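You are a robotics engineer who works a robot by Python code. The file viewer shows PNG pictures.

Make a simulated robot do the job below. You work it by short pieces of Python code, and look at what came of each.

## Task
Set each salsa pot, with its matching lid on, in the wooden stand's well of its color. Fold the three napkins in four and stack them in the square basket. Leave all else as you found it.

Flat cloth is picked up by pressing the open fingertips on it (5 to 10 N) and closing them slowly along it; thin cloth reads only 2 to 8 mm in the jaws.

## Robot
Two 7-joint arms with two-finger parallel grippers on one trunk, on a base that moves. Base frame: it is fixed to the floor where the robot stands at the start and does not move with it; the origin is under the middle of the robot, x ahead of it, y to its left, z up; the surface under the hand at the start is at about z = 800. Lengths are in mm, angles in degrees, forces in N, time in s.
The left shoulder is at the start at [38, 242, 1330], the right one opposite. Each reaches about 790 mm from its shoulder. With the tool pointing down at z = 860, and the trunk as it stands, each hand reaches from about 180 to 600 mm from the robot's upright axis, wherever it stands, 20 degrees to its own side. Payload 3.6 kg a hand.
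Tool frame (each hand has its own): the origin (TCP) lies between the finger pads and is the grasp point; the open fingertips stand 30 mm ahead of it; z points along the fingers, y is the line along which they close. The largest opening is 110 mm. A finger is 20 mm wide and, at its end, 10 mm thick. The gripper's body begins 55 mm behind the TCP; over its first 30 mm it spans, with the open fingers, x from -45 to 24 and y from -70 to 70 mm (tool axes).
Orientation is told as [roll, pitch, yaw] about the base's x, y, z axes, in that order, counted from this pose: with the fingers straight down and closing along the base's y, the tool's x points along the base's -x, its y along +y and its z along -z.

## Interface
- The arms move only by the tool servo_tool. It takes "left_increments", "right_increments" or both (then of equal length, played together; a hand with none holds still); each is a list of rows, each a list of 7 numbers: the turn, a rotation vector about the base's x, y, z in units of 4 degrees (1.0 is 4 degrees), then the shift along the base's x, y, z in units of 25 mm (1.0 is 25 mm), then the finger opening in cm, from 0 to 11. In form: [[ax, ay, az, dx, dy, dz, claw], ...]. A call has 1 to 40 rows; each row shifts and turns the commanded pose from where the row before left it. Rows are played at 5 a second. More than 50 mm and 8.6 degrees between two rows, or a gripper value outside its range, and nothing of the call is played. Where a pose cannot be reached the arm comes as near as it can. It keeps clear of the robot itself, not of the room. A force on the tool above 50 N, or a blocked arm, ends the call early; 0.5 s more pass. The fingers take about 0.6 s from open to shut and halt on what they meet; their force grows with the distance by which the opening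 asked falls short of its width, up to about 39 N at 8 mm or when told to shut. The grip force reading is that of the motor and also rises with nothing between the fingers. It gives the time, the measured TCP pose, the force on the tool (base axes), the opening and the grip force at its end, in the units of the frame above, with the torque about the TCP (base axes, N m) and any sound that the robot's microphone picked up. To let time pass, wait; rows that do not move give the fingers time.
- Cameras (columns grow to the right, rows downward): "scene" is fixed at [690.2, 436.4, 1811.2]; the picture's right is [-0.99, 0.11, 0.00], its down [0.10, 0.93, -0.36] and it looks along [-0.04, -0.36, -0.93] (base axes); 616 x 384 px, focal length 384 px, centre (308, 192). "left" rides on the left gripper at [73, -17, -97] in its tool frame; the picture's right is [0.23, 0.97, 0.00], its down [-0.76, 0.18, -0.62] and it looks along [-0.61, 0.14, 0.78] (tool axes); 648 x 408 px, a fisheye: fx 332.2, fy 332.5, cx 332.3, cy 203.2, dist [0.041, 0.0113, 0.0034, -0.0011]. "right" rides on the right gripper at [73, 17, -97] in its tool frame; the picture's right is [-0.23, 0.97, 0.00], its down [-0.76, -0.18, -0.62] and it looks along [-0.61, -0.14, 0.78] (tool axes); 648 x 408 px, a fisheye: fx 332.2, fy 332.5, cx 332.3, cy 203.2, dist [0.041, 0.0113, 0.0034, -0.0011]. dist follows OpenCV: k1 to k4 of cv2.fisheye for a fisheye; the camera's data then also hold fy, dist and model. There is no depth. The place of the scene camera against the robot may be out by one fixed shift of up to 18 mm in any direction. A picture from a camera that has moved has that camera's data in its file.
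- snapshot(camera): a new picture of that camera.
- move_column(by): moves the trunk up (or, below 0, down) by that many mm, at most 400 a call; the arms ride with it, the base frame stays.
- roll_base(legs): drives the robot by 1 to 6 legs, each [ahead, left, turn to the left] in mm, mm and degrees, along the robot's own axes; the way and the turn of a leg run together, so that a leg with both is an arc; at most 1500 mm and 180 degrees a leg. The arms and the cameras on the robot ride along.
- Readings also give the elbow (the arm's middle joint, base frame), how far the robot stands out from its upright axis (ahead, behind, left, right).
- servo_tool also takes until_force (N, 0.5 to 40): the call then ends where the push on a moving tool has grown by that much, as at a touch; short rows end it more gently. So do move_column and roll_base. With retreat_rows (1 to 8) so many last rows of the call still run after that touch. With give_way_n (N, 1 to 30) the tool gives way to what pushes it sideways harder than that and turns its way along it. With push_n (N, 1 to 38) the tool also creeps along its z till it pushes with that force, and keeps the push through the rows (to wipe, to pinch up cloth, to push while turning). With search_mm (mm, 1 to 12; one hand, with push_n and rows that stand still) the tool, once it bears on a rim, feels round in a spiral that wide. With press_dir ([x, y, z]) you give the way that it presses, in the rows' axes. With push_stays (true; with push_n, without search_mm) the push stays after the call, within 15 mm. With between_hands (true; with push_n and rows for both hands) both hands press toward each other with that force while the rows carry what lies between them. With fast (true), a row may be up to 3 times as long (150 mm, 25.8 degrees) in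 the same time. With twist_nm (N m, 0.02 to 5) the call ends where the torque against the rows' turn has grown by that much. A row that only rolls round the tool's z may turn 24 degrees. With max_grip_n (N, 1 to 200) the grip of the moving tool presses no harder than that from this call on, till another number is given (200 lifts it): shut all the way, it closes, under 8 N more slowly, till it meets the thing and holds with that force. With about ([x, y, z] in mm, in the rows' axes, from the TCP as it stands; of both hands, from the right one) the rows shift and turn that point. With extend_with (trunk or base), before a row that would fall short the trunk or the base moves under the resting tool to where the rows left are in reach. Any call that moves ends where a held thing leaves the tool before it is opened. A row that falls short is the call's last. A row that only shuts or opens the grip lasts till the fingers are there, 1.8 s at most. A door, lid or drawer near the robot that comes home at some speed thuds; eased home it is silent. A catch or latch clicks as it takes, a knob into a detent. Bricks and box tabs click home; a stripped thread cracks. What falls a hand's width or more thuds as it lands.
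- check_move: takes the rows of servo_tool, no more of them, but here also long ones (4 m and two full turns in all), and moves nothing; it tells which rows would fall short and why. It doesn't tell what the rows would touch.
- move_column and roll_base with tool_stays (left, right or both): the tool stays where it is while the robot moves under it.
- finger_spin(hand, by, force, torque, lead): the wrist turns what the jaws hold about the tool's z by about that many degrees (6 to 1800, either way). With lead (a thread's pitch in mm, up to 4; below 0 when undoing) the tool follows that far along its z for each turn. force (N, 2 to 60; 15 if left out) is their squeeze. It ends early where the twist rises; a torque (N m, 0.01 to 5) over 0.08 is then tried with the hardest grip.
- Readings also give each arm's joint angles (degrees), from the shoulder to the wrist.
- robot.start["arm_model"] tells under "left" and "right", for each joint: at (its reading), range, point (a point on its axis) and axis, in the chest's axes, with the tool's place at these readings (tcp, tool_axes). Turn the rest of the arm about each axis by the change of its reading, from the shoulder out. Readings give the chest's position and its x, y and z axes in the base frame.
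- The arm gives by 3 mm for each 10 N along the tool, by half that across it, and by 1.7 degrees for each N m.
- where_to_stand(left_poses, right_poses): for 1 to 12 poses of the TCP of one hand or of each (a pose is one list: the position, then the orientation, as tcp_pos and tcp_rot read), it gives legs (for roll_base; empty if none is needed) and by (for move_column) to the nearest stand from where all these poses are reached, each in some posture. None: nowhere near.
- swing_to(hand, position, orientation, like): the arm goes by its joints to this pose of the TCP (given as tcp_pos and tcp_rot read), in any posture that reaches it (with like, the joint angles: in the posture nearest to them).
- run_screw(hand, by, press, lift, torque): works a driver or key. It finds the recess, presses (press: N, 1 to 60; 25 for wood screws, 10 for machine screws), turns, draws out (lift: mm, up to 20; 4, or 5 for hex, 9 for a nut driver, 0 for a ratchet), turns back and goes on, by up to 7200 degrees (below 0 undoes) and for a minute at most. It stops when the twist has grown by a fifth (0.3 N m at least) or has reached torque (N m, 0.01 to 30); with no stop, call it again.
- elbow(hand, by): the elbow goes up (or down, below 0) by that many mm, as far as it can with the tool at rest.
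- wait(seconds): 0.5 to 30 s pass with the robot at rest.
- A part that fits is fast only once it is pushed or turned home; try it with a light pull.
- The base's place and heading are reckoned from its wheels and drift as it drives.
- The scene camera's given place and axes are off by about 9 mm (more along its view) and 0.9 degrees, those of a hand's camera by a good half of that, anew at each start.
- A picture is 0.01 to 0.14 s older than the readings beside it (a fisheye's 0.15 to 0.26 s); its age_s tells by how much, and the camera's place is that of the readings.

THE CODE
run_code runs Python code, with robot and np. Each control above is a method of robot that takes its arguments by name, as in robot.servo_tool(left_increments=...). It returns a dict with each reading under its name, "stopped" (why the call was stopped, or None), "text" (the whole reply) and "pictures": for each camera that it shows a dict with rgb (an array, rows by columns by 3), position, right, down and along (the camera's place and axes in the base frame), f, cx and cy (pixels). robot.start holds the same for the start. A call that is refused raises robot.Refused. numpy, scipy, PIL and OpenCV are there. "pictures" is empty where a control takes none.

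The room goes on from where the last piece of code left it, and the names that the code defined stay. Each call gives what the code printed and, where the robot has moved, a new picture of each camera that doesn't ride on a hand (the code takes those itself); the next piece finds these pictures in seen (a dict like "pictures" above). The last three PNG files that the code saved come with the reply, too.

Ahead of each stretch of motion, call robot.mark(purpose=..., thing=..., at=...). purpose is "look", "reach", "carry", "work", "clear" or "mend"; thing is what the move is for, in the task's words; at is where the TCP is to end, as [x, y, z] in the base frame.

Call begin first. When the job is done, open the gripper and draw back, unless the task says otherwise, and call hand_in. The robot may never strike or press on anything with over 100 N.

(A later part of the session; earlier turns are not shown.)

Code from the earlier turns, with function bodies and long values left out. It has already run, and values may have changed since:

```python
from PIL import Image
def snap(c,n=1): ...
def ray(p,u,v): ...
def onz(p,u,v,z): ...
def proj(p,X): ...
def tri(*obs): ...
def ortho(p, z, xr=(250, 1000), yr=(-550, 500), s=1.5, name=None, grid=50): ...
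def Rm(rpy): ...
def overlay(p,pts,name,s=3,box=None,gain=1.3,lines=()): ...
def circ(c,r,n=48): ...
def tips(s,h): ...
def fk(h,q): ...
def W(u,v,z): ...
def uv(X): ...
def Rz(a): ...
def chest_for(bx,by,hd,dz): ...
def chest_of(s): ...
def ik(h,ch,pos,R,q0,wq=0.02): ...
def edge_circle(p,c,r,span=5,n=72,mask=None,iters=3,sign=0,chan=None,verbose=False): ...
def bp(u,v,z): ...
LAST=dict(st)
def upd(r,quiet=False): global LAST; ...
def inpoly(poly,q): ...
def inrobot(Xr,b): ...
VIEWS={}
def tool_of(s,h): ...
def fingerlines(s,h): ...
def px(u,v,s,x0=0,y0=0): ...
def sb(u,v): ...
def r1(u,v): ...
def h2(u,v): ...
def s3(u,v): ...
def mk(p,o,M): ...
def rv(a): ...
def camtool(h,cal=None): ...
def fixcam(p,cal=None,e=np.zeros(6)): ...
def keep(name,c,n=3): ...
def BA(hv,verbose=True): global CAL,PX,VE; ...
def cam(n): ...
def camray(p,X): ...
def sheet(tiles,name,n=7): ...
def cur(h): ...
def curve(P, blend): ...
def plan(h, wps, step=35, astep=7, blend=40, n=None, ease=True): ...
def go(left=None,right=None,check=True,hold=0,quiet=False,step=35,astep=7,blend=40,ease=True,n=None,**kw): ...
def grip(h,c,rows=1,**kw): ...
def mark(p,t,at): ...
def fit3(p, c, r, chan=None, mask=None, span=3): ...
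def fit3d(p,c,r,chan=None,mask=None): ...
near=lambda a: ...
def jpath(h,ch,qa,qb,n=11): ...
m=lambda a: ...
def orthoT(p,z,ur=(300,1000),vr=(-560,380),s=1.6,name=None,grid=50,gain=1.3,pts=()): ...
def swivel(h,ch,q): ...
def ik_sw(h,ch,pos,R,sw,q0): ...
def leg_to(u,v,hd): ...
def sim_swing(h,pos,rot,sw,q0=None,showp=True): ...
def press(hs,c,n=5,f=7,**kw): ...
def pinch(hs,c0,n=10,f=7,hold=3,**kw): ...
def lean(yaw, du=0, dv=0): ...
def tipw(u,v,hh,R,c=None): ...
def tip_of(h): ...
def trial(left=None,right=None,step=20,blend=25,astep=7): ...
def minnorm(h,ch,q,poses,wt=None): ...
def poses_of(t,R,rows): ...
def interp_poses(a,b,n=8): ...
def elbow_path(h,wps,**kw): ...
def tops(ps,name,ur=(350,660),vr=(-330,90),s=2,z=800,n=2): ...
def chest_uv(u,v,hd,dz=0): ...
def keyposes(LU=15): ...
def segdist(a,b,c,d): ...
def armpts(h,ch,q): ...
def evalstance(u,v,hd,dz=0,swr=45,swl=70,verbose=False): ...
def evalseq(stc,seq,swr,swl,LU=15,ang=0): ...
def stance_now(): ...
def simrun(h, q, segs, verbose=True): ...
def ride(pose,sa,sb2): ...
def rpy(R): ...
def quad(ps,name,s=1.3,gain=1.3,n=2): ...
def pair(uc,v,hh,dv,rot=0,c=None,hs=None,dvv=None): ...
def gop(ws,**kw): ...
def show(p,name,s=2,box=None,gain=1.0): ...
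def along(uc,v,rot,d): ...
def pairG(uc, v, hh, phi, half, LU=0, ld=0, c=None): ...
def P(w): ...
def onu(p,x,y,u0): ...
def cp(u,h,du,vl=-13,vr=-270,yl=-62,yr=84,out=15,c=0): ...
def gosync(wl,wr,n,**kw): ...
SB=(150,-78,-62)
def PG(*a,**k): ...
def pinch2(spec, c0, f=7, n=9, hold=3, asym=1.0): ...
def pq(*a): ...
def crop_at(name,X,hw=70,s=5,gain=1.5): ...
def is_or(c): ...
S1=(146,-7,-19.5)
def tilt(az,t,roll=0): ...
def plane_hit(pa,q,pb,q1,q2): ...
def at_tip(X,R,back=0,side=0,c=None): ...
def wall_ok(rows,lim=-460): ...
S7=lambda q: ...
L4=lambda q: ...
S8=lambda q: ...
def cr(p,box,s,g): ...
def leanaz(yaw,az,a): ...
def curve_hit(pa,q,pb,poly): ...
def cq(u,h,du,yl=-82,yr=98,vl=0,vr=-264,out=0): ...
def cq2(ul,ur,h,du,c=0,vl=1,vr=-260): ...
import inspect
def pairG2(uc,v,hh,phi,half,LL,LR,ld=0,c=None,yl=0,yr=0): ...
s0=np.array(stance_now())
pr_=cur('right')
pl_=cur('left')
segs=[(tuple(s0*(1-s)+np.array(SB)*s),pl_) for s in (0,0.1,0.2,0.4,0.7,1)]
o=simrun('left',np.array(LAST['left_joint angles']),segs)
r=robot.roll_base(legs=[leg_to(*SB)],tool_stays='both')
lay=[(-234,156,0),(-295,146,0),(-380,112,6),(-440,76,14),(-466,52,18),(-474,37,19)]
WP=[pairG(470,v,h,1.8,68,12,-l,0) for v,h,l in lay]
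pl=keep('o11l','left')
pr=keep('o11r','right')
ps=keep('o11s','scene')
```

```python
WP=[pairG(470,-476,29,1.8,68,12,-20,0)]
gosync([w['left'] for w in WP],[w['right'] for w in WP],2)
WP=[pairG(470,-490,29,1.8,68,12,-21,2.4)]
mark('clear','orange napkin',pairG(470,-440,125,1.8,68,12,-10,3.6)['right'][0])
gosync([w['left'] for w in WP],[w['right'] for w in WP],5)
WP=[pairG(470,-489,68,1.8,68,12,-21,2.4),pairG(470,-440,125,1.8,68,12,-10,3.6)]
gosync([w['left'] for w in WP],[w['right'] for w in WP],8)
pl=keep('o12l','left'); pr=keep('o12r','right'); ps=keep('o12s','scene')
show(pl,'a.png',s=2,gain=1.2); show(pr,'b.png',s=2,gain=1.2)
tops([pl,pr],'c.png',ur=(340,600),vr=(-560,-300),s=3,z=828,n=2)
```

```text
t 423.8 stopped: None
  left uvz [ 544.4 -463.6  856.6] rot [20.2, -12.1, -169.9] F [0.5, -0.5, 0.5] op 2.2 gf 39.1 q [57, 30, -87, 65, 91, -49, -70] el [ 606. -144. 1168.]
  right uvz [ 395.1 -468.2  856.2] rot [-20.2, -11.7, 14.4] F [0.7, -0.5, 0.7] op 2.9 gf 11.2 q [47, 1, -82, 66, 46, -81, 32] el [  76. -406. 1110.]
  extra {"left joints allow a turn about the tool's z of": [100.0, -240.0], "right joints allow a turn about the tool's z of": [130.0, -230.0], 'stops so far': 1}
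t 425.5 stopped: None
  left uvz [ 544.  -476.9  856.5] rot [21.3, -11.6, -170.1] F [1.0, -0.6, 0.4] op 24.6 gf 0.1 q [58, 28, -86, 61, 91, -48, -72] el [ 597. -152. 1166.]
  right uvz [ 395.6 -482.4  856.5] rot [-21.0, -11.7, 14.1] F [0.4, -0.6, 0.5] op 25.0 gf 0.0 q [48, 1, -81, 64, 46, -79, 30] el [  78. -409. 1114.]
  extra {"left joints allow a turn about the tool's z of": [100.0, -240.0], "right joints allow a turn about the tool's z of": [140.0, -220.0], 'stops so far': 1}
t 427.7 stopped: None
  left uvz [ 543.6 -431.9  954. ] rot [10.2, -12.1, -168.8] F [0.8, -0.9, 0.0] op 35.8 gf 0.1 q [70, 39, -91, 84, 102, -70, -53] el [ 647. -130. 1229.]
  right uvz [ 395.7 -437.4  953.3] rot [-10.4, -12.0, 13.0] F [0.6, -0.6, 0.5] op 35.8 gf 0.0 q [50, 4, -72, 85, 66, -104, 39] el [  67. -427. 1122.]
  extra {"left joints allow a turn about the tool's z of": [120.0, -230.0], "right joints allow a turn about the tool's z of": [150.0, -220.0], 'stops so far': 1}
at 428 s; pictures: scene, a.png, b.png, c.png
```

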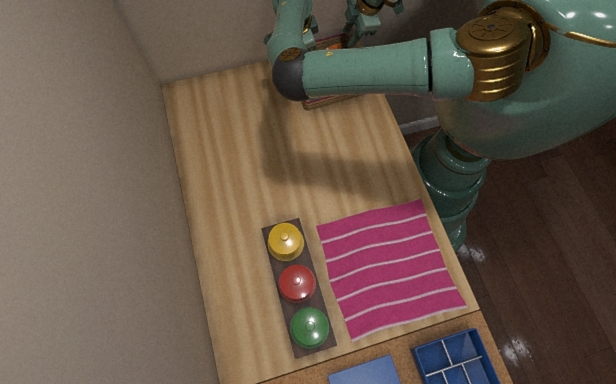

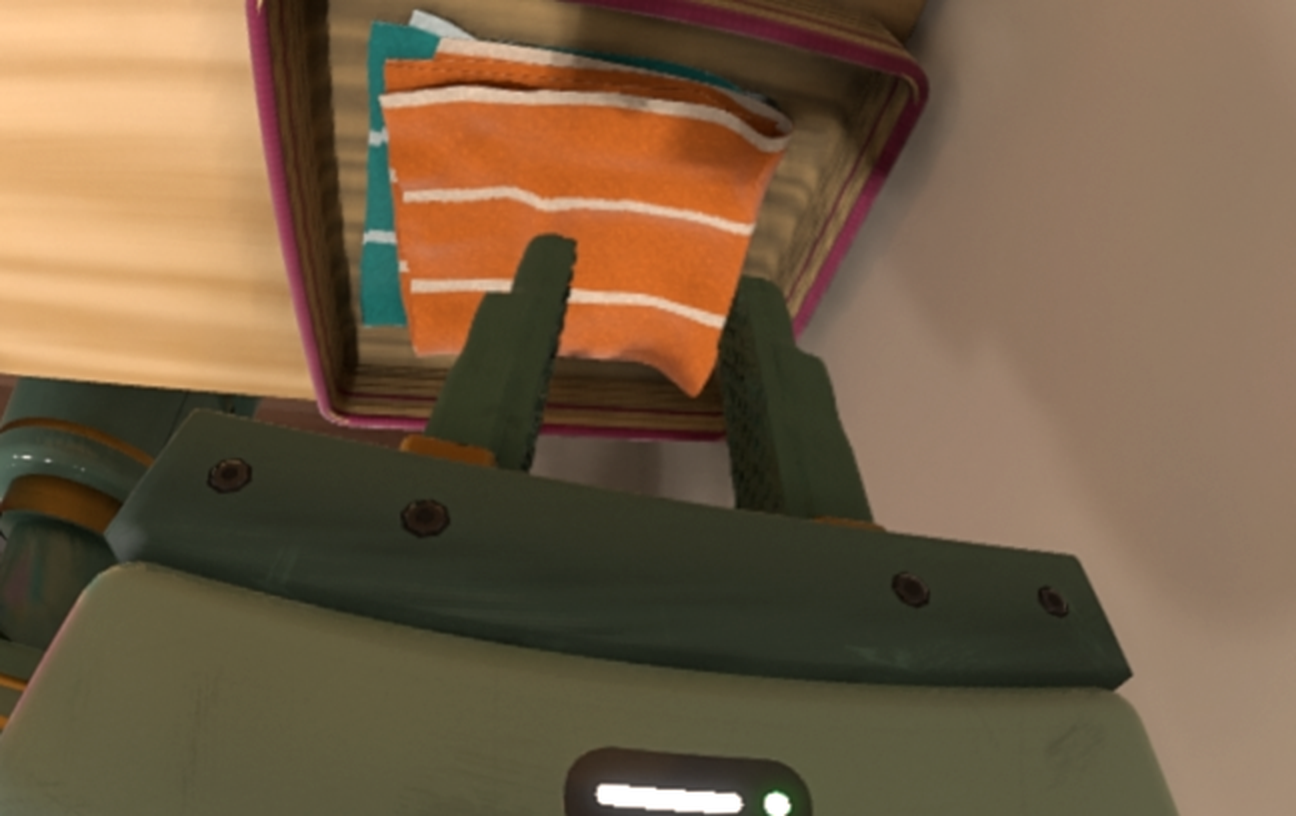

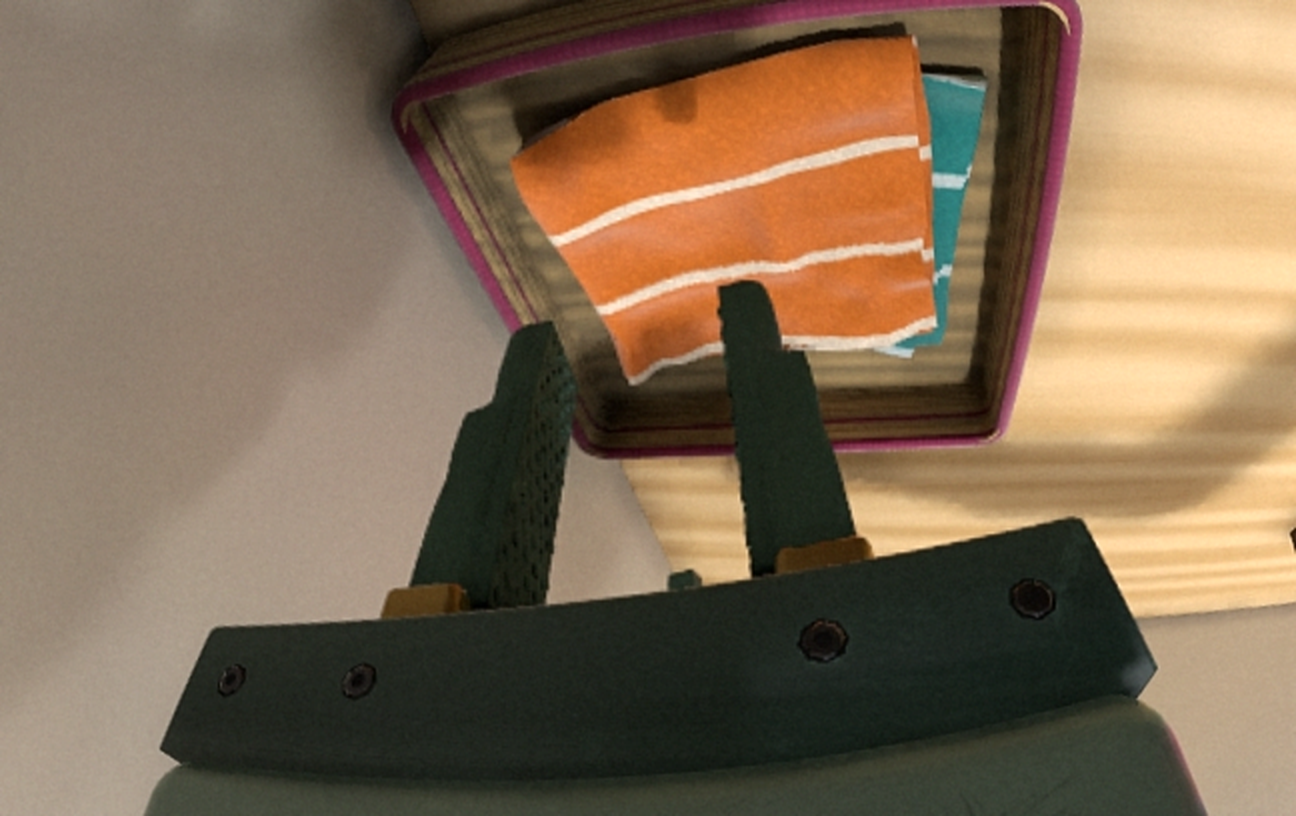

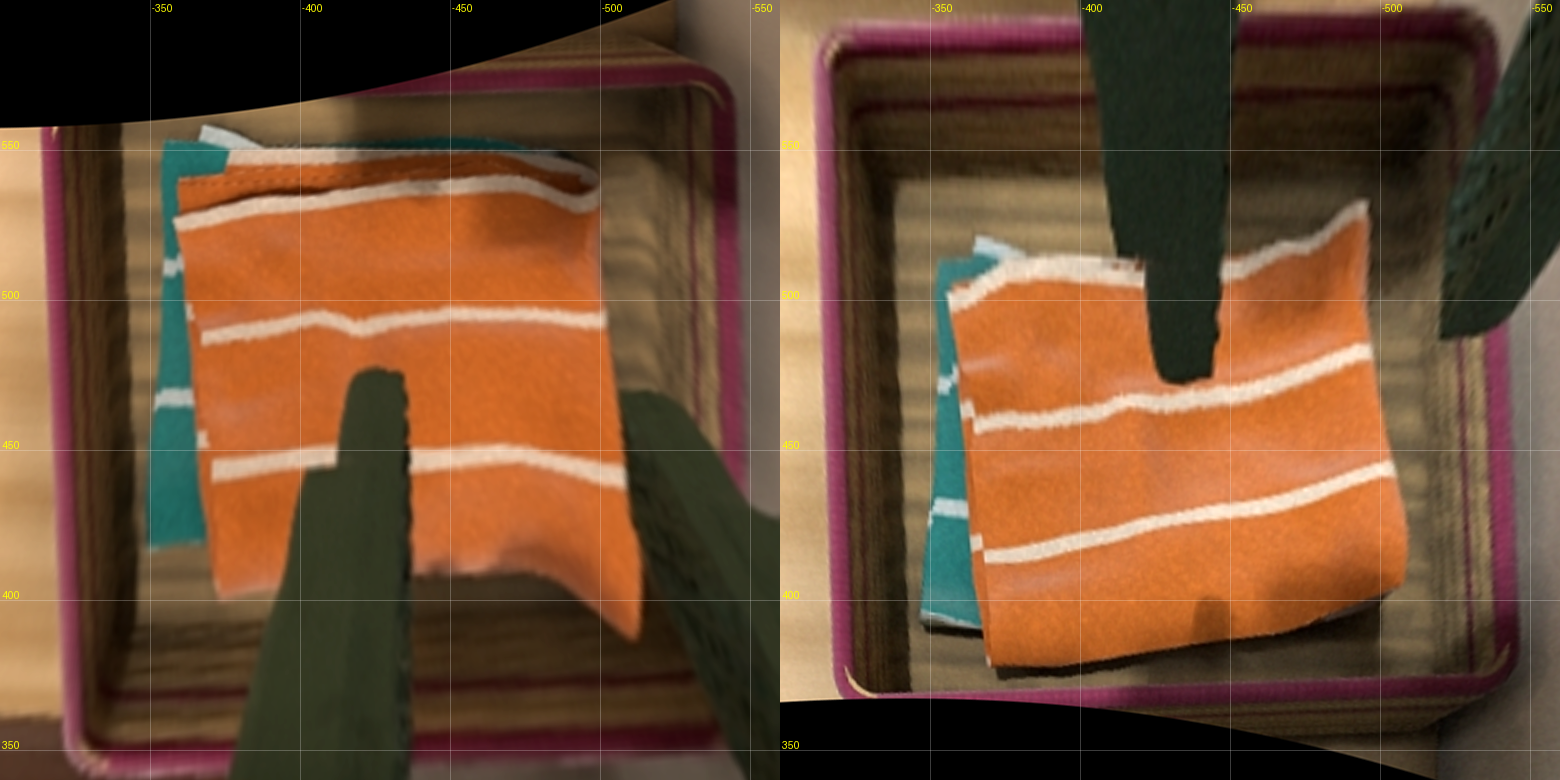

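```python
for k in 'bcdefghijMNOPQR':
    for h in ('left','right'):
        s=VIEWS[h[0]+'_'+k]['state']; t,R=tool_of(s,h)
        print(k,h,np.round(uv(t+R[:,2]*30),1),s[h+'_tcp_rot'],s[h+'_opening'],s[h+'_contact_force'],np.round(s[h+'_joint angles']).astype(int).tolist(),uv(s[h+'_elbow']).round())
tops([VIEWS['l_c'],VIEWS['l_d']],'a.png',ur=(520,680),vr=(-80,80),s=4,z=801,n=2)
tops([VIEWS['r_c'],VIEWS['r_d']],'b.png',ur=(520,680),vr=(-340,-180),s=4,z=801,n=2)
ims=[Image.fromarray(np.clip(VIEWS[k]['rgb']*1.2,0,255).astype(np.uint8)) for k in ('l_c','r_c','l_d','r_d','l_f','r_f')]
S=Image.new('RGB',(1296,1224))
for i,im in enumerate(ims): S.paste(im,((i%2)*648,(i//2)*408))
S.save('c.png')
```

```text
b left [570.8 -34.4 885.2] [0.0, 0.1, -15.0] 45.4 [0.4, -0.2, -0.1] [56, 28, -83, 93, 87, -98, 90] [ 522.  245. 1163.]
b right [ 608.7 -251.9  870.7] [0.1, -0.2, 70.3] 47.0 [0.2, 0.0, 0.2] [52, 4, -57, 53, 74, -102, -9] [ 333. -328. 1140.]
c left [577.6 -41.1 807.6] [0.1, 0.2, -15.1] 34.6 [0.2, -0.2, 0.3] [50, 22, -83, 77, 78, -87, 78] [ 500.  218. 1130.]
c right [ 607.2 -257.9  808. ] [0.1, 0.2, 70.2] 34.9 [0.2, 0.0, 0.5] [52, -2, -59, 33, 67, -85, -23] [ 343. -293. 1142.]
d left [577.9 -41.5 802.3] [-0.2, -0.3, -15.2] 1.6 [-0.4, 0.2, 9.0] [49, 21, -82, 76, 77, -86, 77] [ 498.  216. 1127.]
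d right [ 607.2 -257.   800.5] [-0.1, 0.0, 70.1] 1.9 [0.3, 0.1, 5.5] [53, -4, -58, 28, 66, -82, -26] [ 346. -284. 1144.]
e left [585.4 -21.  907.2] [-2.4, -3.9, -44.7] 1.6 [0.4, 0.1, 0.1] [57, 34, -80, 98, 88, -94, 56] [ 524.  276. 1175.]
e right [ 596.7 -257.   907.8] [2.2, -4.3, 78.2] 1.6 [0.4, 0.0, 0.1] [51, 10, -52, 64, 82, -111, -12] [ 320. -354. 1137.]
f left [ 614.5   -0.9 1124.7] [14.8, -20.2, -64.8] 1.6 [0.9, -2.1, -0.1] [76, 49, -72, 127, 96, -105, 55] [ 540.  341. 1276.]
f right [ 611.7 -262.  1125. ] [-15.6, -20.1, 86.6] 1.6 [0.3, 1.8, 0.4] [60, 24, -44, 97, 101, -118, -1] [ 307. -433. 1190.]
g left [415.3 -12.2 940.6] [-1.3, -3.9, -61.6] 1.6 [1.1, -1.5, 0.1] [56, 33, -92, 129, 85, -107, 78] [ 519.  274. 1167.]
g right [ 414.7 -269.3  939. ] [1.0, -4.0, 84.0] 1.6 [0.1, 1.5, 0.3] [36, 38, -56, 118, 94, -121, 11] [ 187. -462. 1123.]
h left [502.5  14.2 823.6] [-18.3, -2.4, -9.9] 1.6 [0.6, -0.2, -0.1] [38, 44, -79, 104, 70, -65, 77] [ 464.  347. 1137.]
h right [ 568.  -230.6  827.3] [13.7, -4.9, 64.6] 1.6 [0.0, -0.1, 0.4] [49, 3, -53, 43, 82, -99, -15] [ 327. -317. 1129.]
i left [535.   29.1 904.8] [-7.6, -9.2, -39.3] 42.6 [0.7, -0.2, -0.1] [50, 48, -81, 115, 79, -82, 60] [ 494.  354. 1182.]
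i right [ 534.6 -234.5  905.2] [5.3, -6.3, 59.9] 40.6 [0.3, -0.3, 0.4] [43, 18, -54, 85, 86, -114, 16] [ 270. -386. 1111.]
j left [555.1 -92.7 855.6] [-0.2, -12.4, -159.9] 45.8 [1.1, 0.3, -0.2] [57, 16, -83, 72, 98, -93, -68] [ 516.  179. 1154.]
j right [ 425.6 -115.6  854.5] [-0.1, -11.8, 20.1] 46.7 [0.5, -0.2, 0.3] [21, 15, -65, 107, 52, -112, 75] [ 183. -333. 1043.]
M left [ 615.3  -14.5 1128.1] [17.5, -15.8, -70.2] 1.6 [0.8, 0.1, -0.1] [103, 45, -102, 125, 96, -88, 51] [ 553.  318. 1368.]
M right [ 613.1 -260.  1130.4] [-18.4, -10.9, 91.8] 1.6 [0.7, -0.3, 0.6] [56, 15, -37, 98, 99, -137, 2] [ 326. -395. 1171.]
N left [ 600.7   -2.9 1122.1] [9.7, 0.4, -82.2] 1.6 [0.8, -0.4, 0.1] [106, 38, -104, 116, 117, -98, 34] [ 561.  283. 1385.]
N right [ 597.8 -267.8 1122.3] [-12.0, -0.9, 98.2] 1.6 [0.7, 0.8, 0.2] [66, 19, -51, 94, 110, -140, 3] [ 336. -416. 1211.]
O left [418.   -1.2 936.2] [0.0, 0.1, -81.9] 1.6 [0.8, -0.3, 0.0] [80, 27, -116, 128, 85, -87, 61] [ 564.  229. 1253.]
O right [ 418.3 -263.4  936.4] [-0.2, 0.4, 97.8] 1.6 [0.8, 0.1, 0.3] [35, 34, -56, 118, 93, -130, 4] [ 199. -446. 1109.]
P left [553.5   1.6 810.6] [-16.6, -0.3, -80.0] 1.6 [0.8, 0.3, 0.0] [64, 26, -106, 74, 108, -73, -2] [ 538.  229. 1185.]
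P right [ 542.6 -260.6  810.9] [17.1, 0.0, 99.0] 1.6 [0.1, 0.5, 0.6] [51, -2, -57, 32, 78, -106, -45] [ 344. -293. 1138.]
Q left [539.    1.5 810.6] [-17.0, 0.1, -80.2] 1.6 [0.8, 0.1, 0.2] [64, 26, -107, 77, 108, -73, 1] [ 537.  230. 1186.]
Q right [ 527.4 -260.3  810.9] [16.5, 0.2, 99.0] 1.6 [0.3, 0.5, 0.3] [47, 2, -55, 44, 78, -111, -39] [ 321. -312. 1120.]
R left [ 565.3 -127.8  855. ] [0.1, -12.4, -170.1] 45.4 [0.7, 0.3, 0.2] [66, 6, -97, 59, 108, -85, -83] [ 524.  123. 1185.]
R right [ 434.2 -128.2  855.8] [-0.1, -12.1, 10.4] 44.8 [0.9, -0.2, 0.5] [13, 10, -54, 107, 46, -116, 76] [ 158. -299. 1028.]
at 428 s; pictures: a.png, b.png, c.png
```

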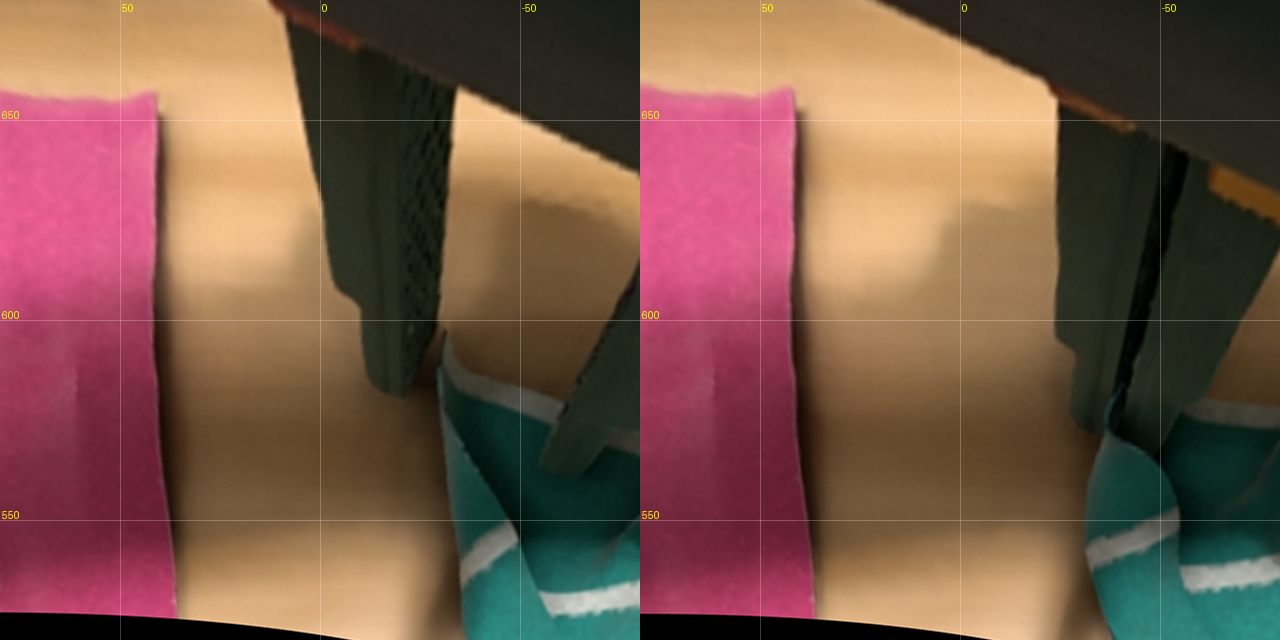

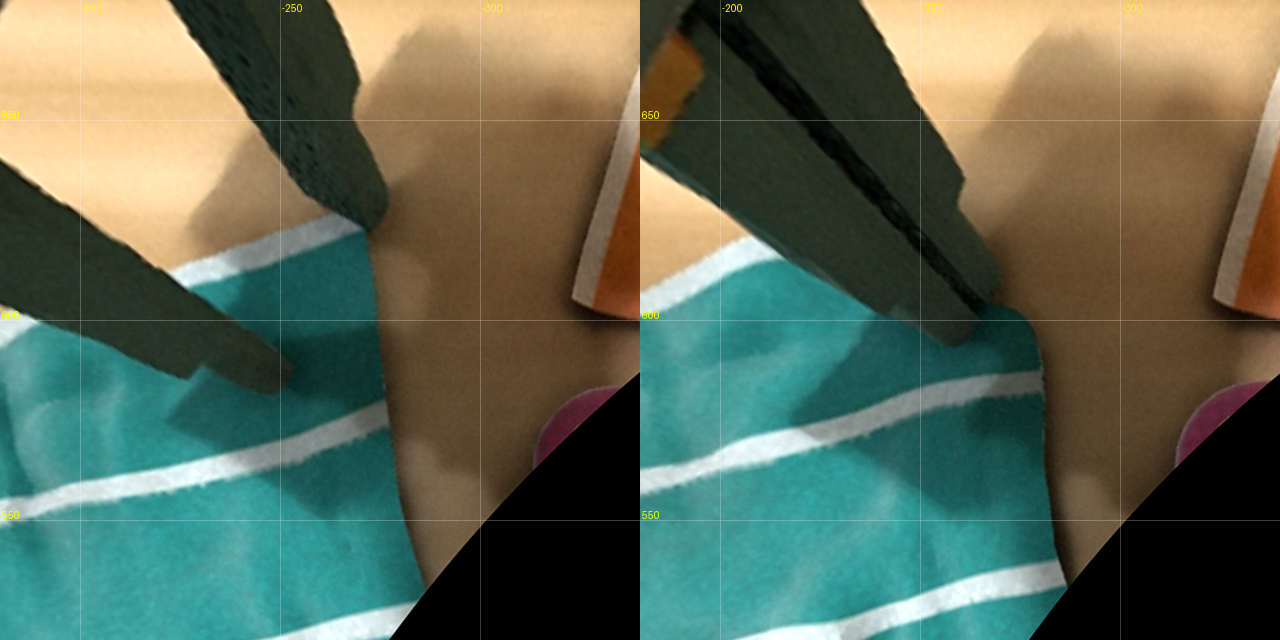

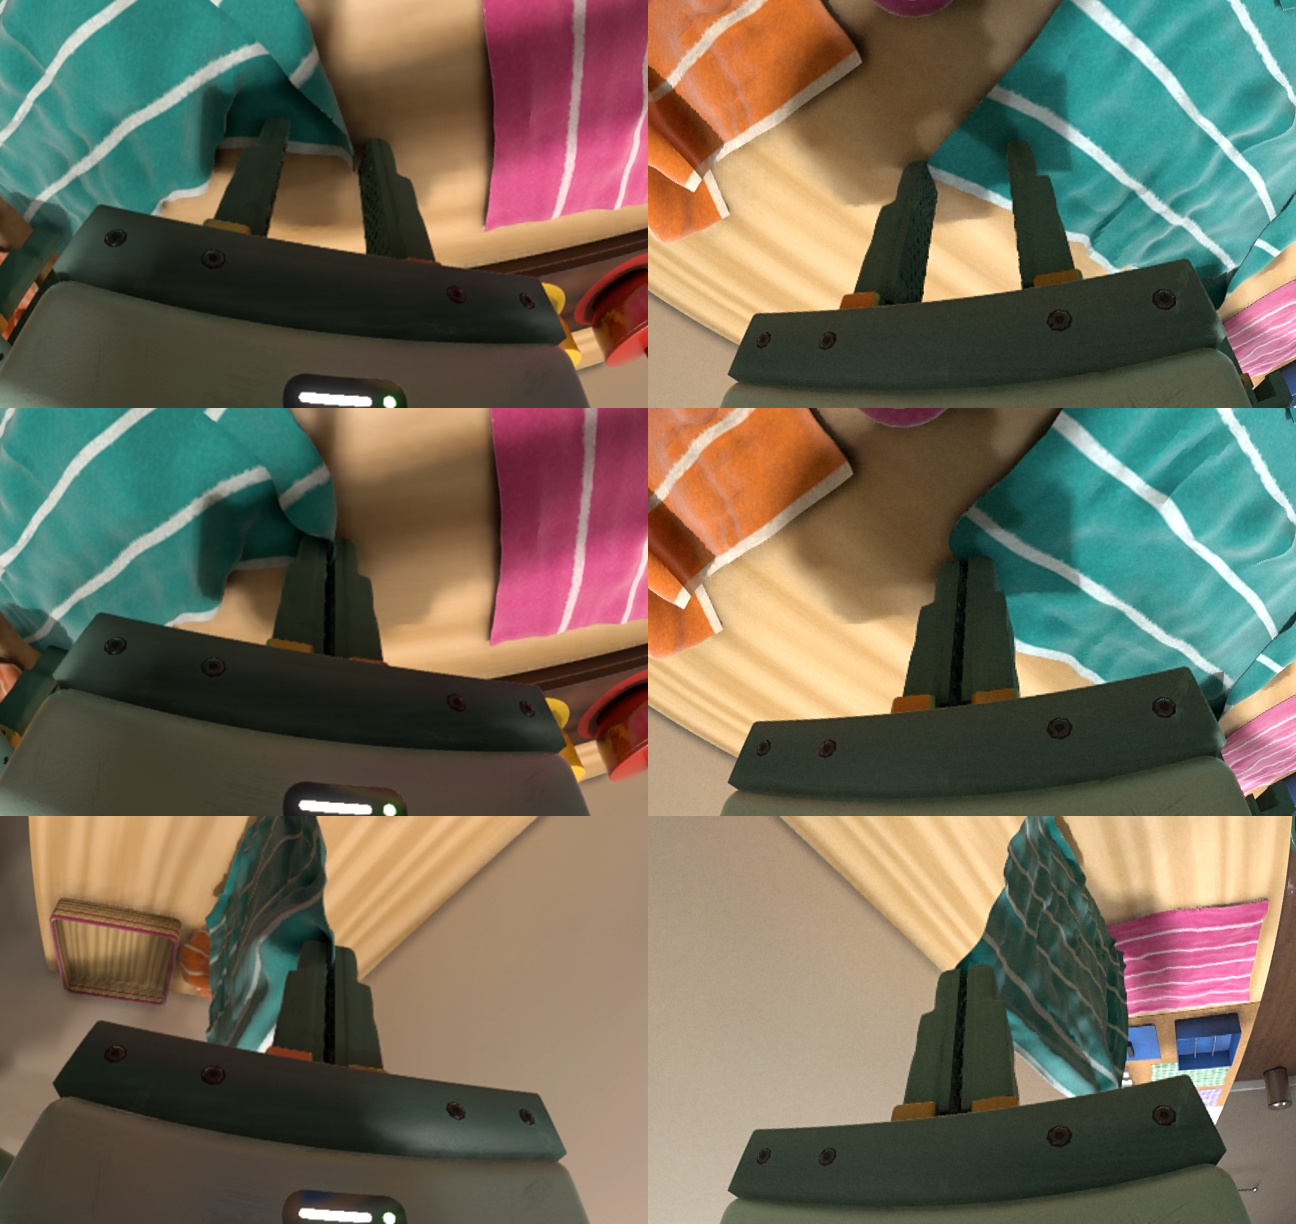

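```python
SP=(152,55,8)
def ride(pose,sa,sb):
    a=W(sa[0],sa[1],0); b=W(sb[0],sb[1],0); Q=Rz(sb[2]-sa[2]); return (b+Q@(pose[0]-a),Q@pose[1])
s0=stance_now()
RRc=lean(10.3+57); RLc=lean(10.3-57)
def hang(uc,vc,hh,half,phi,yaw=88,roll=10,lu=0,c=None):
    out={}
    for h,sg in(('right',-1),('left',1)):
        o=Rz(phi)@np.array([0,sg*half,0]); out[h]=tipw(uc+o[0],vc+o[1],hh,Rz(phi)@lean(10.3-sg*yaw,lu,sg*roll),c)
    return out
for h,Rc,cu in (('right',RRc,(631,61)),('left',RLc,(634,336))):
    p0=ride(cur(h),s0,SP); print(h,uv(p0[0]+p0[1][:,2]*30).round())
    H1=hang(605,195,110,132,0,68,3); H2=hang(570,165,322,130,12,88,10)
    segs=[(SP,p0),(SP,P(tipw(*cu,70,Rc))),(SP,P(tipw(*cu,1,Rc))),(SP,P(H1[h])),(SP,P(H2[h]))]
    o=simrun(h,np.array(LAST[h+'_joint angles']),segs)
    p1=ride(P(H2[h]),SP,S1); print('after roll',uv(p1[0]+p1[1][:,2]*30).round())
    segs=[(S1,p1)]+[(S1,P(hang(u_,-132,hh,131.5,0,90,ro,lu)[h])) for u_,hh,ro,lu in ((598,318,10,0),(596,296,8,0),(556,260,6,0),(418,136,0,0),(470,118,0,-4),(520,66,0,-12),(535,11,0,-17))]
    o=simrun(h,o[-1],segs)
print(S1)
pl=VIEWS['o12l']; pr=VIEWS['o12r']
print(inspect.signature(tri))
```

```text
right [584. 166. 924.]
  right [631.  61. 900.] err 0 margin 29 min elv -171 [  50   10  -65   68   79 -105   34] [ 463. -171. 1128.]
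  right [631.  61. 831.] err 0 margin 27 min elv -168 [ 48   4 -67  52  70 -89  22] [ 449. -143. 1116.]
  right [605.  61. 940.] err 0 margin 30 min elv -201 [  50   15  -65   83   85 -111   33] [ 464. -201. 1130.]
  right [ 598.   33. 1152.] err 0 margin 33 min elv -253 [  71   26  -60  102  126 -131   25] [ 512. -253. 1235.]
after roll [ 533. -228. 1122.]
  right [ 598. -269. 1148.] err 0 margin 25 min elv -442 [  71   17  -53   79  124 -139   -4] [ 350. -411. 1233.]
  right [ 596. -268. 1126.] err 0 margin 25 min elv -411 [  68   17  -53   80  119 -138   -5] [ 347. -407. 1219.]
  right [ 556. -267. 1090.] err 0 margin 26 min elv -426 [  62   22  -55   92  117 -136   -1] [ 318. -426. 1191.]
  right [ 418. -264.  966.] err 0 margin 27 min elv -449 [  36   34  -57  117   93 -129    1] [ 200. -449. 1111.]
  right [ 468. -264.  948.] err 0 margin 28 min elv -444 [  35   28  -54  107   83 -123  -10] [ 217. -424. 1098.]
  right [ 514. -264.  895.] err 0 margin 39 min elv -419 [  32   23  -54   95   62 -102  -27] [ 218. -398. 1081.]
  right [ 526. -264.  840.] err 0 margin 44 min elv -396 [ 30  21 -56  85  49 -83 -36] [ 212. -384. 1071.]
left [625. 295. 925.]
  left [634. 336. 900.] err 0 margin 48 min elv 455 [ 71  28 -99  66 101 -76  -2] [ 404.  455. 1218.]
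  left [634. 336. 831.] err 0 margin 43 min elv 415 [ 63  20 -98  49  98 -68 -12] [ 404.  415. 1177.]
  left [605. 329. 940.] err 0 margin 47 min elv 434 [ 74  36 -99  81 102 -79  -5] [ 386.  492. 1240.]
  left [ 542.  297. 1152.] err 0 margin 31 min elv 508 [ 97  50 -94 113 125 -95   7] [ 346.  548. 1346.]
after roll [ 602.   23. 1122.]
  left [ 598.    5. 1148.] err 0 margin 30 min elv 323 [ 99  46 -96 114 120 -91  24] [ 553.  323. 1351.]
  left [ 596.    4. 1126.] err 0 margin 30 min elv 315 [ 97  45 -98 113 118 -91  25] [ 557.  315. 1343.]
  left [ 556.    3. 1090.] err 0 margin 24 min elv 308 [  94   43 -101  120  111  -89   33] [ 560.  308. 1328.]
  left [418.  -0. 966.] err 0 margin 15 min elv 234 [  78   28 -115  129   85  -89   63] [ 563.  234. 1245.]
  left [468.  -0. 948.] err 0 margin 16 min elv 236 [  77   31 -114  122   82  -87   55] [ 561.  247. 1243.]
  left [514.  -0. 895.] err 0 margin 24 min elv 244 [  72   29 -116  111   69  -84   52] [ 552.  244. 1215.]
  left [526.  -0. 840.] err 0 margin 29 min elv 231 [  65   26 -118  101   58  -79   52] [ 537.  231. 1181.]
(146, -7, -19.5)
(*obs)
at 428 s; pictures: none, as the robot has not moved
```

```python
try:
    for a,b in (((697,395),(512,160)),((785,150),(632,381)),((415,352),(912,38)),((381,102),(936,325)),((545,205),(790,268)),((362,325),(985,78))):
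        print(tri((fixcam(pl),a[0]/2,a[1]/2),(fixcam(pr),b[0]/2,b[1]/2)))
except Exception as e: print('tri',e)
mark('reach','pink napkin',tipw(631,61,1,RRc)[0])
r=robot.roll_base(legs=[leg_to(*SP)]); upd(r)
print(stance_now(),tip_of('left'),tip_of('right'))
pl=keep('p1l','left'); pr=keep('p1r','right'); ps=keep('p1s','scene')
tops([pl,pr,ps],'a.png',ur=(320,720),vr=(0,400),s=2,z=801,n=2)
show(ps,'b.png',s=6,box=(270,20,390,120),gain=1.3)
```

```text
(array([ 484.9, -424.8,  837.7]), [2.8, 2.8])
(array([ 612.3, -394. ,  828.4]), [3.2, 3.2])
(array([ 444.7, -294.4,  812.8]), [1.6, 1.6])
(array([ 571.7, -256. ,  813.4]), [1.8, 1.8])
(array([ 547.2, -325.9,  813.6]), [3.0, 3.0])
(array([ 455.2, -266.8,  812.2]), [1.3, 1.3])
t 431.2 stopped: None
  left uvz [610.7 310.  953.9] rot [10.3, -12.1, -97.4] F [0.6, 0.5, 0.3] op 35.8 gf 0.0 q [70, 39, -91, 84, 102, -70, -53] el [ 357.  504. 1229.]
  right uvz [567.8 168.1 953.7] rot [-10.4, -12.0, 84.4] F [0.7, 0.2, 0.4] op 35.8 gf 0.0 q [50, 4, -72, 85, 66, -104, 39] el [ 453. -140. 1122.]
  extra {'stops so far': 1}
[145.4  50.5   8.8] [613.9 302.5 925. ] [574.7 172.5 924.8]
at 431 s; pictures: scene, a.png, b.png
```

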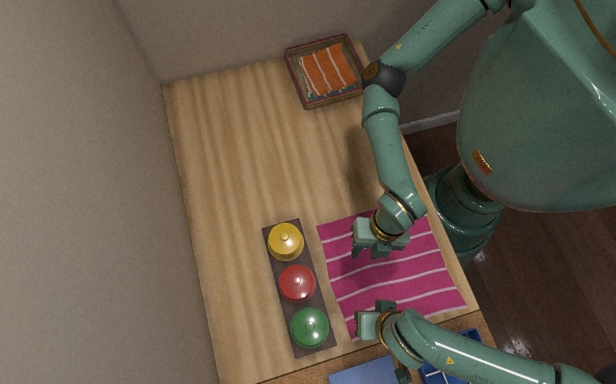

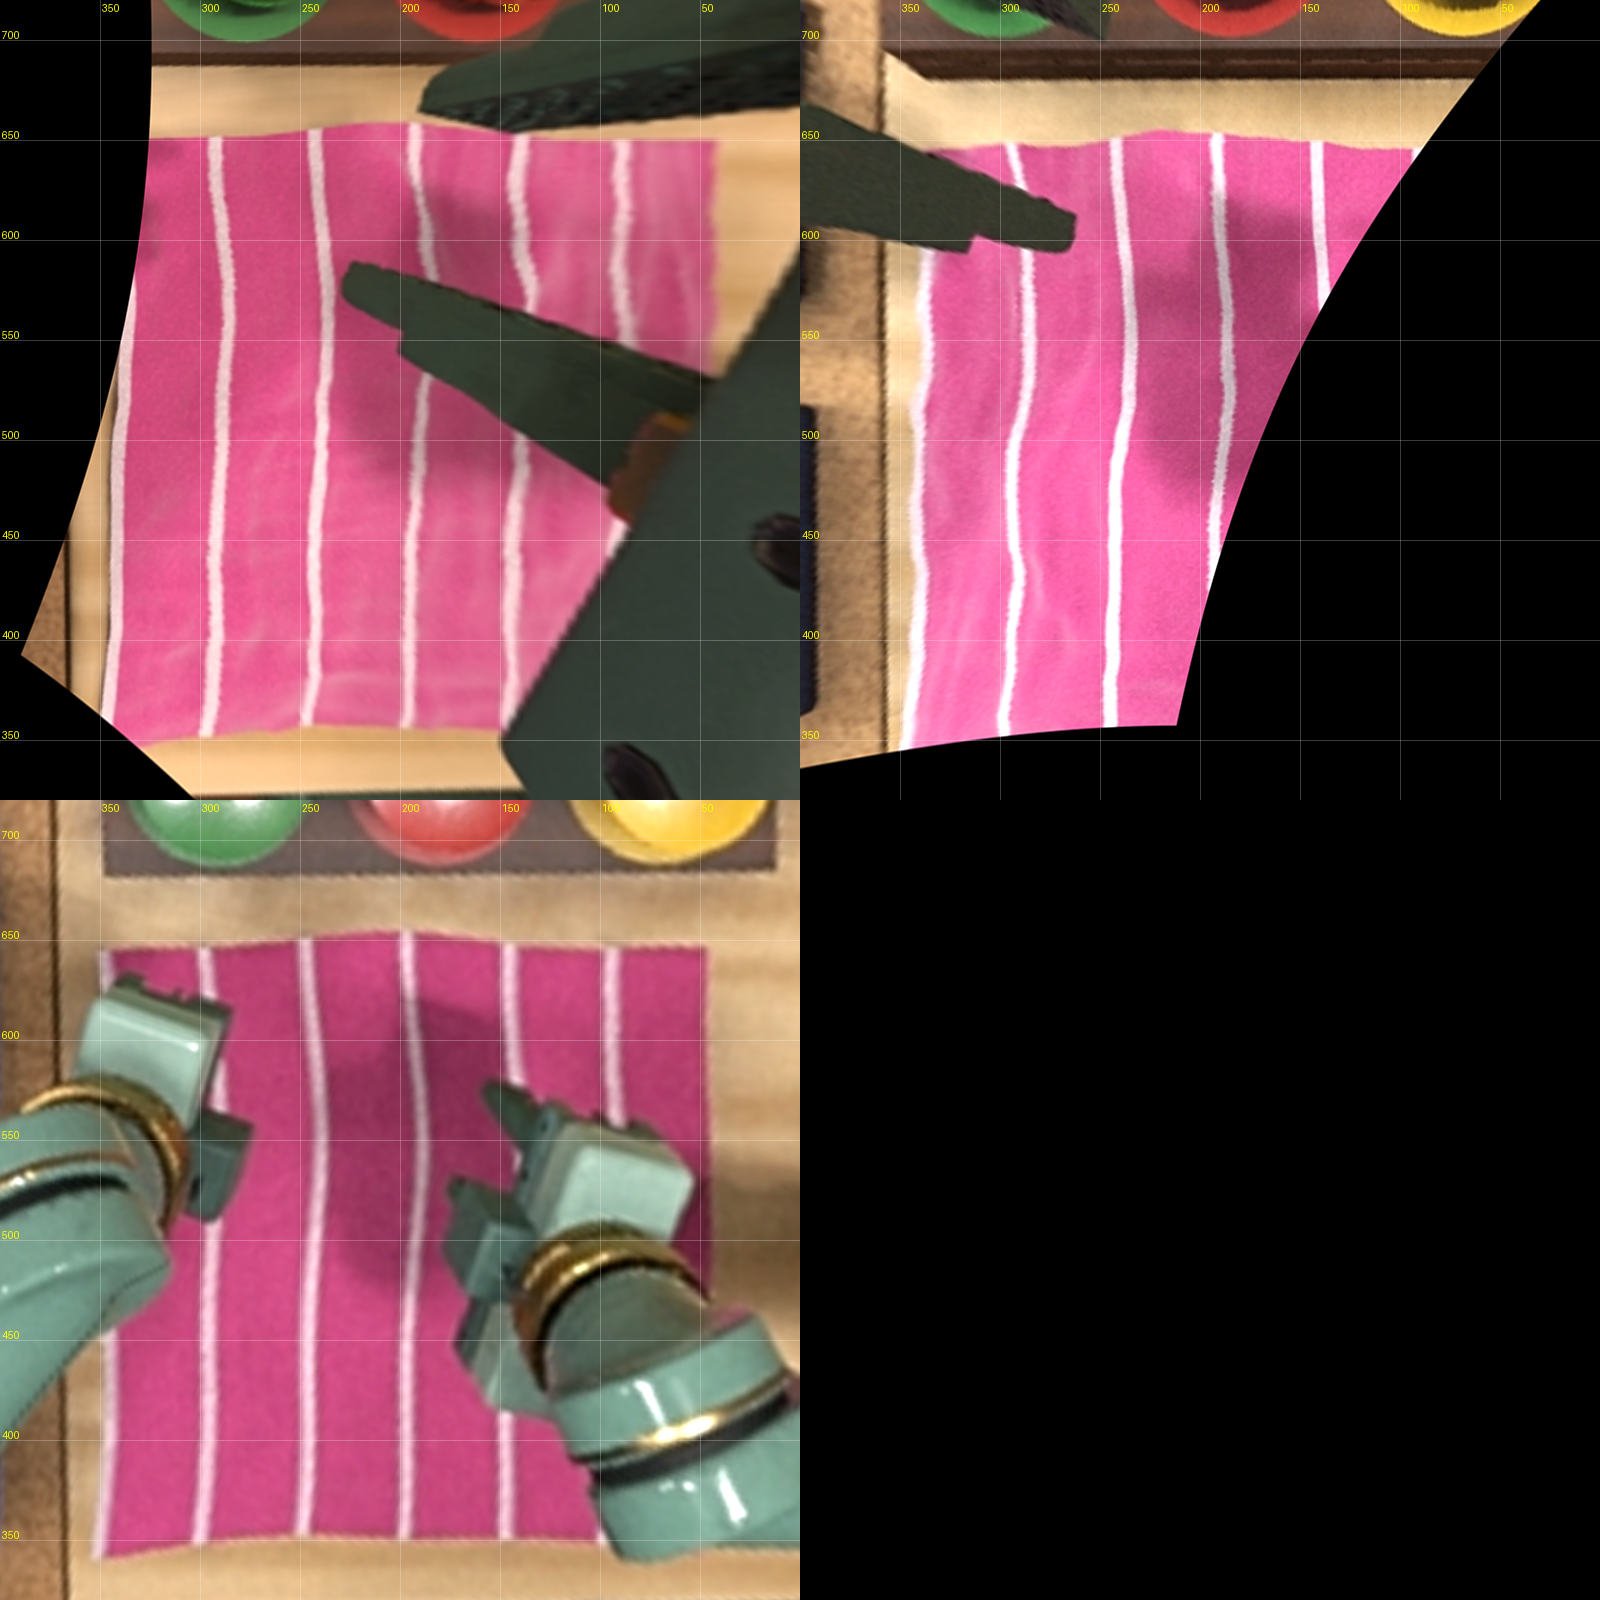

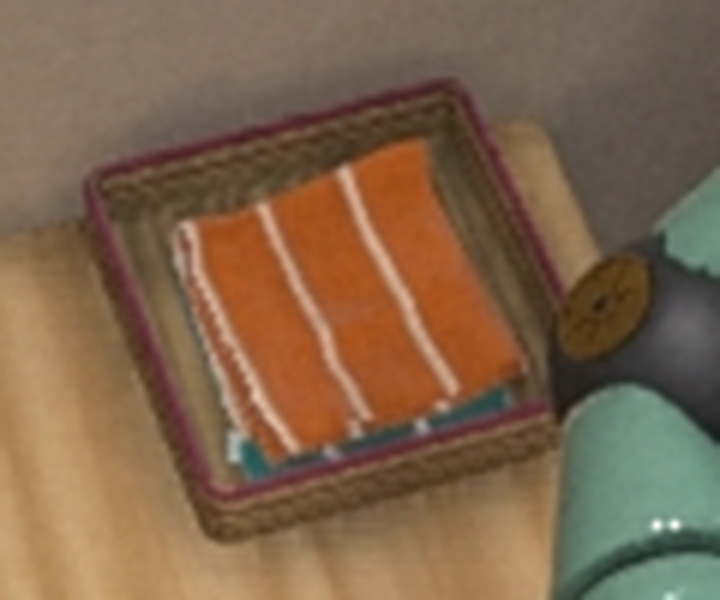

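```python
mark('reach','pink napkin',tipw(631,61,1,RRc)[0])
gosync([tipw(632,328,45,RLc,3.5)],[tipw(628,63,45,RRc,3.5)],9)
print(tip_of('left'),tip_of('right'))
pl=keep('p2l','left'); pr=keep('p2r','right')
tops([pl],'a.png',ur=(560,720),vr=(250,410),s=5,z=802,n=1)
tops([pr],'b.png',ur=(560,720),vr=(-20,140),s=5,z=802,n=1)
ims=[Image.fromarray(np.clip(p['rgb']*1.2,0,255).astype(np.uint8)) for p in (pl,pr)]
S=Image.new('RGB',(1296,408))
for i,im in enumerate(ims): S.paste(im,(i*648,0))
S.save('c.png')
```

```text
t 433.5 stopped: None
  left uvz [631.3 328.4 874.7] rot [-0.2, 0.0, -46.7] F [0.6, 0.4, 0.5] op 35.8 gf 0.0 q [67, 24, -97, 58, 99, -75, -6] el [ 397.  433. 1199.]
  right uvz [627.8  62.1 875.1] rot [0.0, -0.3, 67.4] F [0.2, 0.7, 0.5] op 35.8 gf 0.1 q [49, 8, -66, 63, 75, -99, 31] el [ 456. -165. 1122.]
  extra {"left joints allow a turn about the tool's z of": [160.0, -180.0], "right joints allow a turn about the tool's z of": [160.0, -200.0], 'stops so far': 1}
[631.2 328.4 844.7] [627.9  62.3 845.1]
at 433 s; pictures: scene, a.png, b.png, c.png
```

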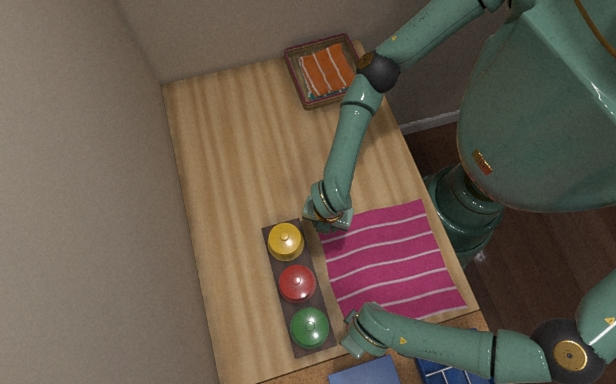

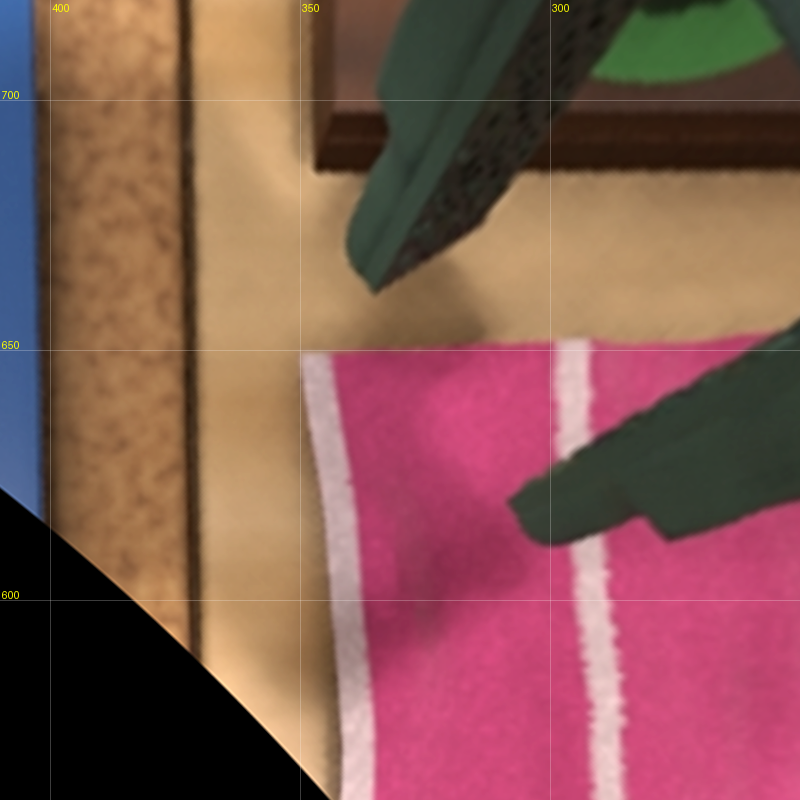

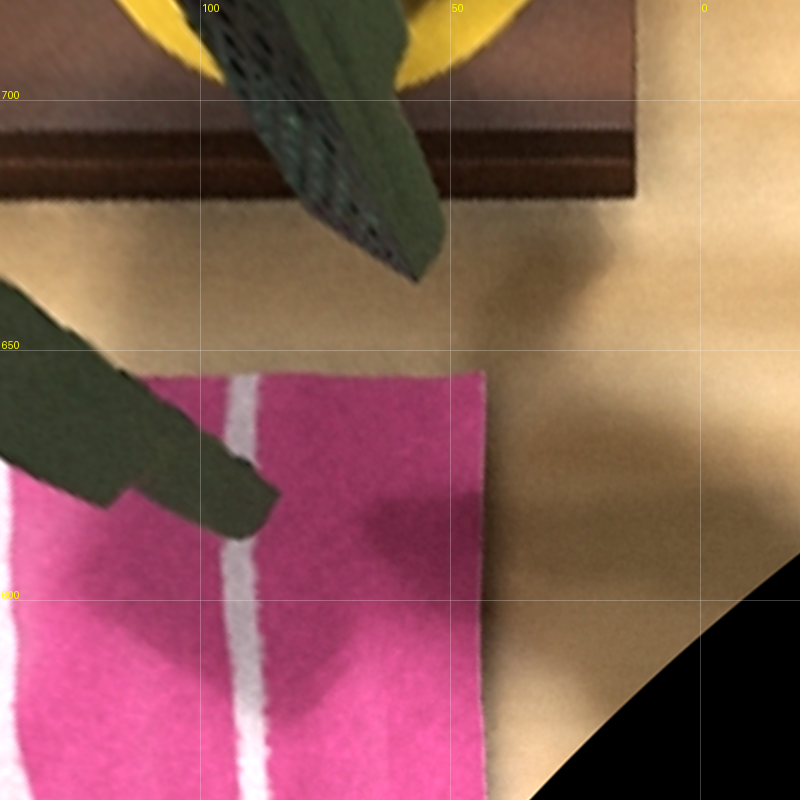

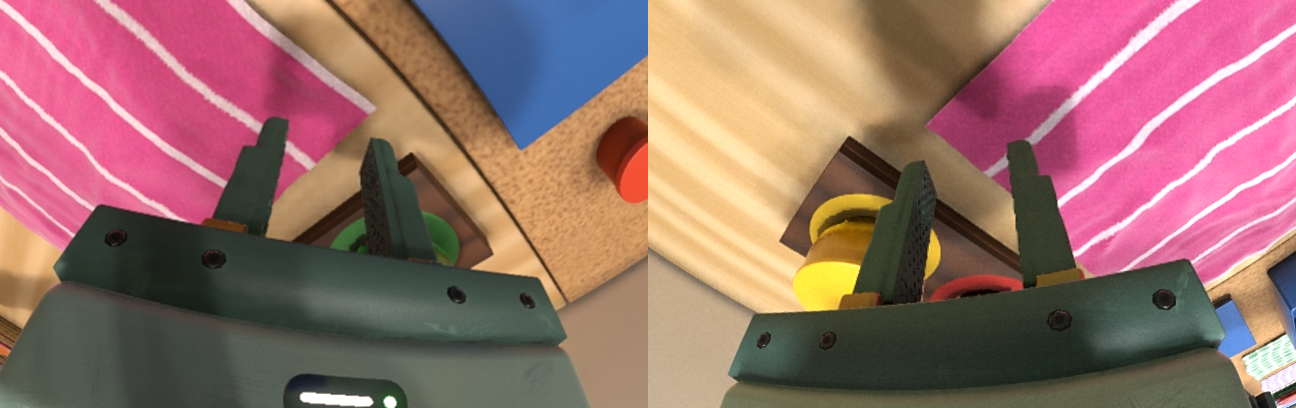

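```python
gosync([tipw(635,337,6,RLc,3.5)],[tipw(631.5,56,6,RRc,3.5)],4)
press(['left','right'],3.5,n=5)
print(tip_of('left'),tip_of('right'))
pl=keep('p3l','left'); pr=keep('p3r','right')
ims=[Image.fromarray(np.clip(p['rgb']*1.3,0,255).astype(np.uint8)).crop((200,60,460,260)).resize((780,600),Image.LANCZOS) for p in (pl,pr)]
S=Image.new('RGB',(1560,600))
for i,im in enumerate(ims): S.paste(im,(i*780,0))
S.save('c.png')
```

```text
t 434.7 stopped: None
  left uvz [635.1 337.  835.5] rot [0.3, -0.1, -46.8] F [0.8, 0.0, 0.0] op 35.8 gf 0.2 q [63, 19, -95, 46, 97, -70, -14] el [ 396.  407. 1175.]
  right uvz [631.5  55.8 835.9] rot [-0.2, 0.2, 67.5] F [0.4, 0.5, 0.3] op 35.8 gf 0.1 q [48, 5, -66, 53, 70, -91, 23] el [ 449. -150. 1116.]
  extra {"left joints allow a turn about the tool's z of": [150.0, -190.0], "right joints allow a turn about the tool's z of": [160.0, -190.0], 'stops so far': 1}
t 435.8 stopped: None
  left uvz [635.9 336.7 833.6] rot [0.3, -0.1, -46.8] F [1.0, 1.2, 8.1] op 35.5 gf 0.1 q [62, 18, -95, 44, 98, -70, -16] el [ 396.  403. 1174.]
  right uvz [630.9  56.7 830.2] rot [0.0, 0.1, 67.5] F [0.0, -1.1, 8.7] op 35.8 gf 0.2 q [48, 4, -66, 51, 70, -89, 21] el [ 448. -145. 1116.]
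  extra {'left_mean force': [0.79, 0.92, 4.91], 'right_mean force': [0.32, -0.05, 3.51], "left joints allow a turn about the tool's z of": [150.0, -190.0], "right joints allow a turn about the tool's z of": [170.0, -190.0], 'stops so far': 1}
[('left', [-0.08, 0.22, -0.02]), ('right', [-0.06, 0.22, 0.04])]
[636.  336.8 803.6] [630.9  56.7 800.2]
at 436 s; pictures: scene, c.png
```

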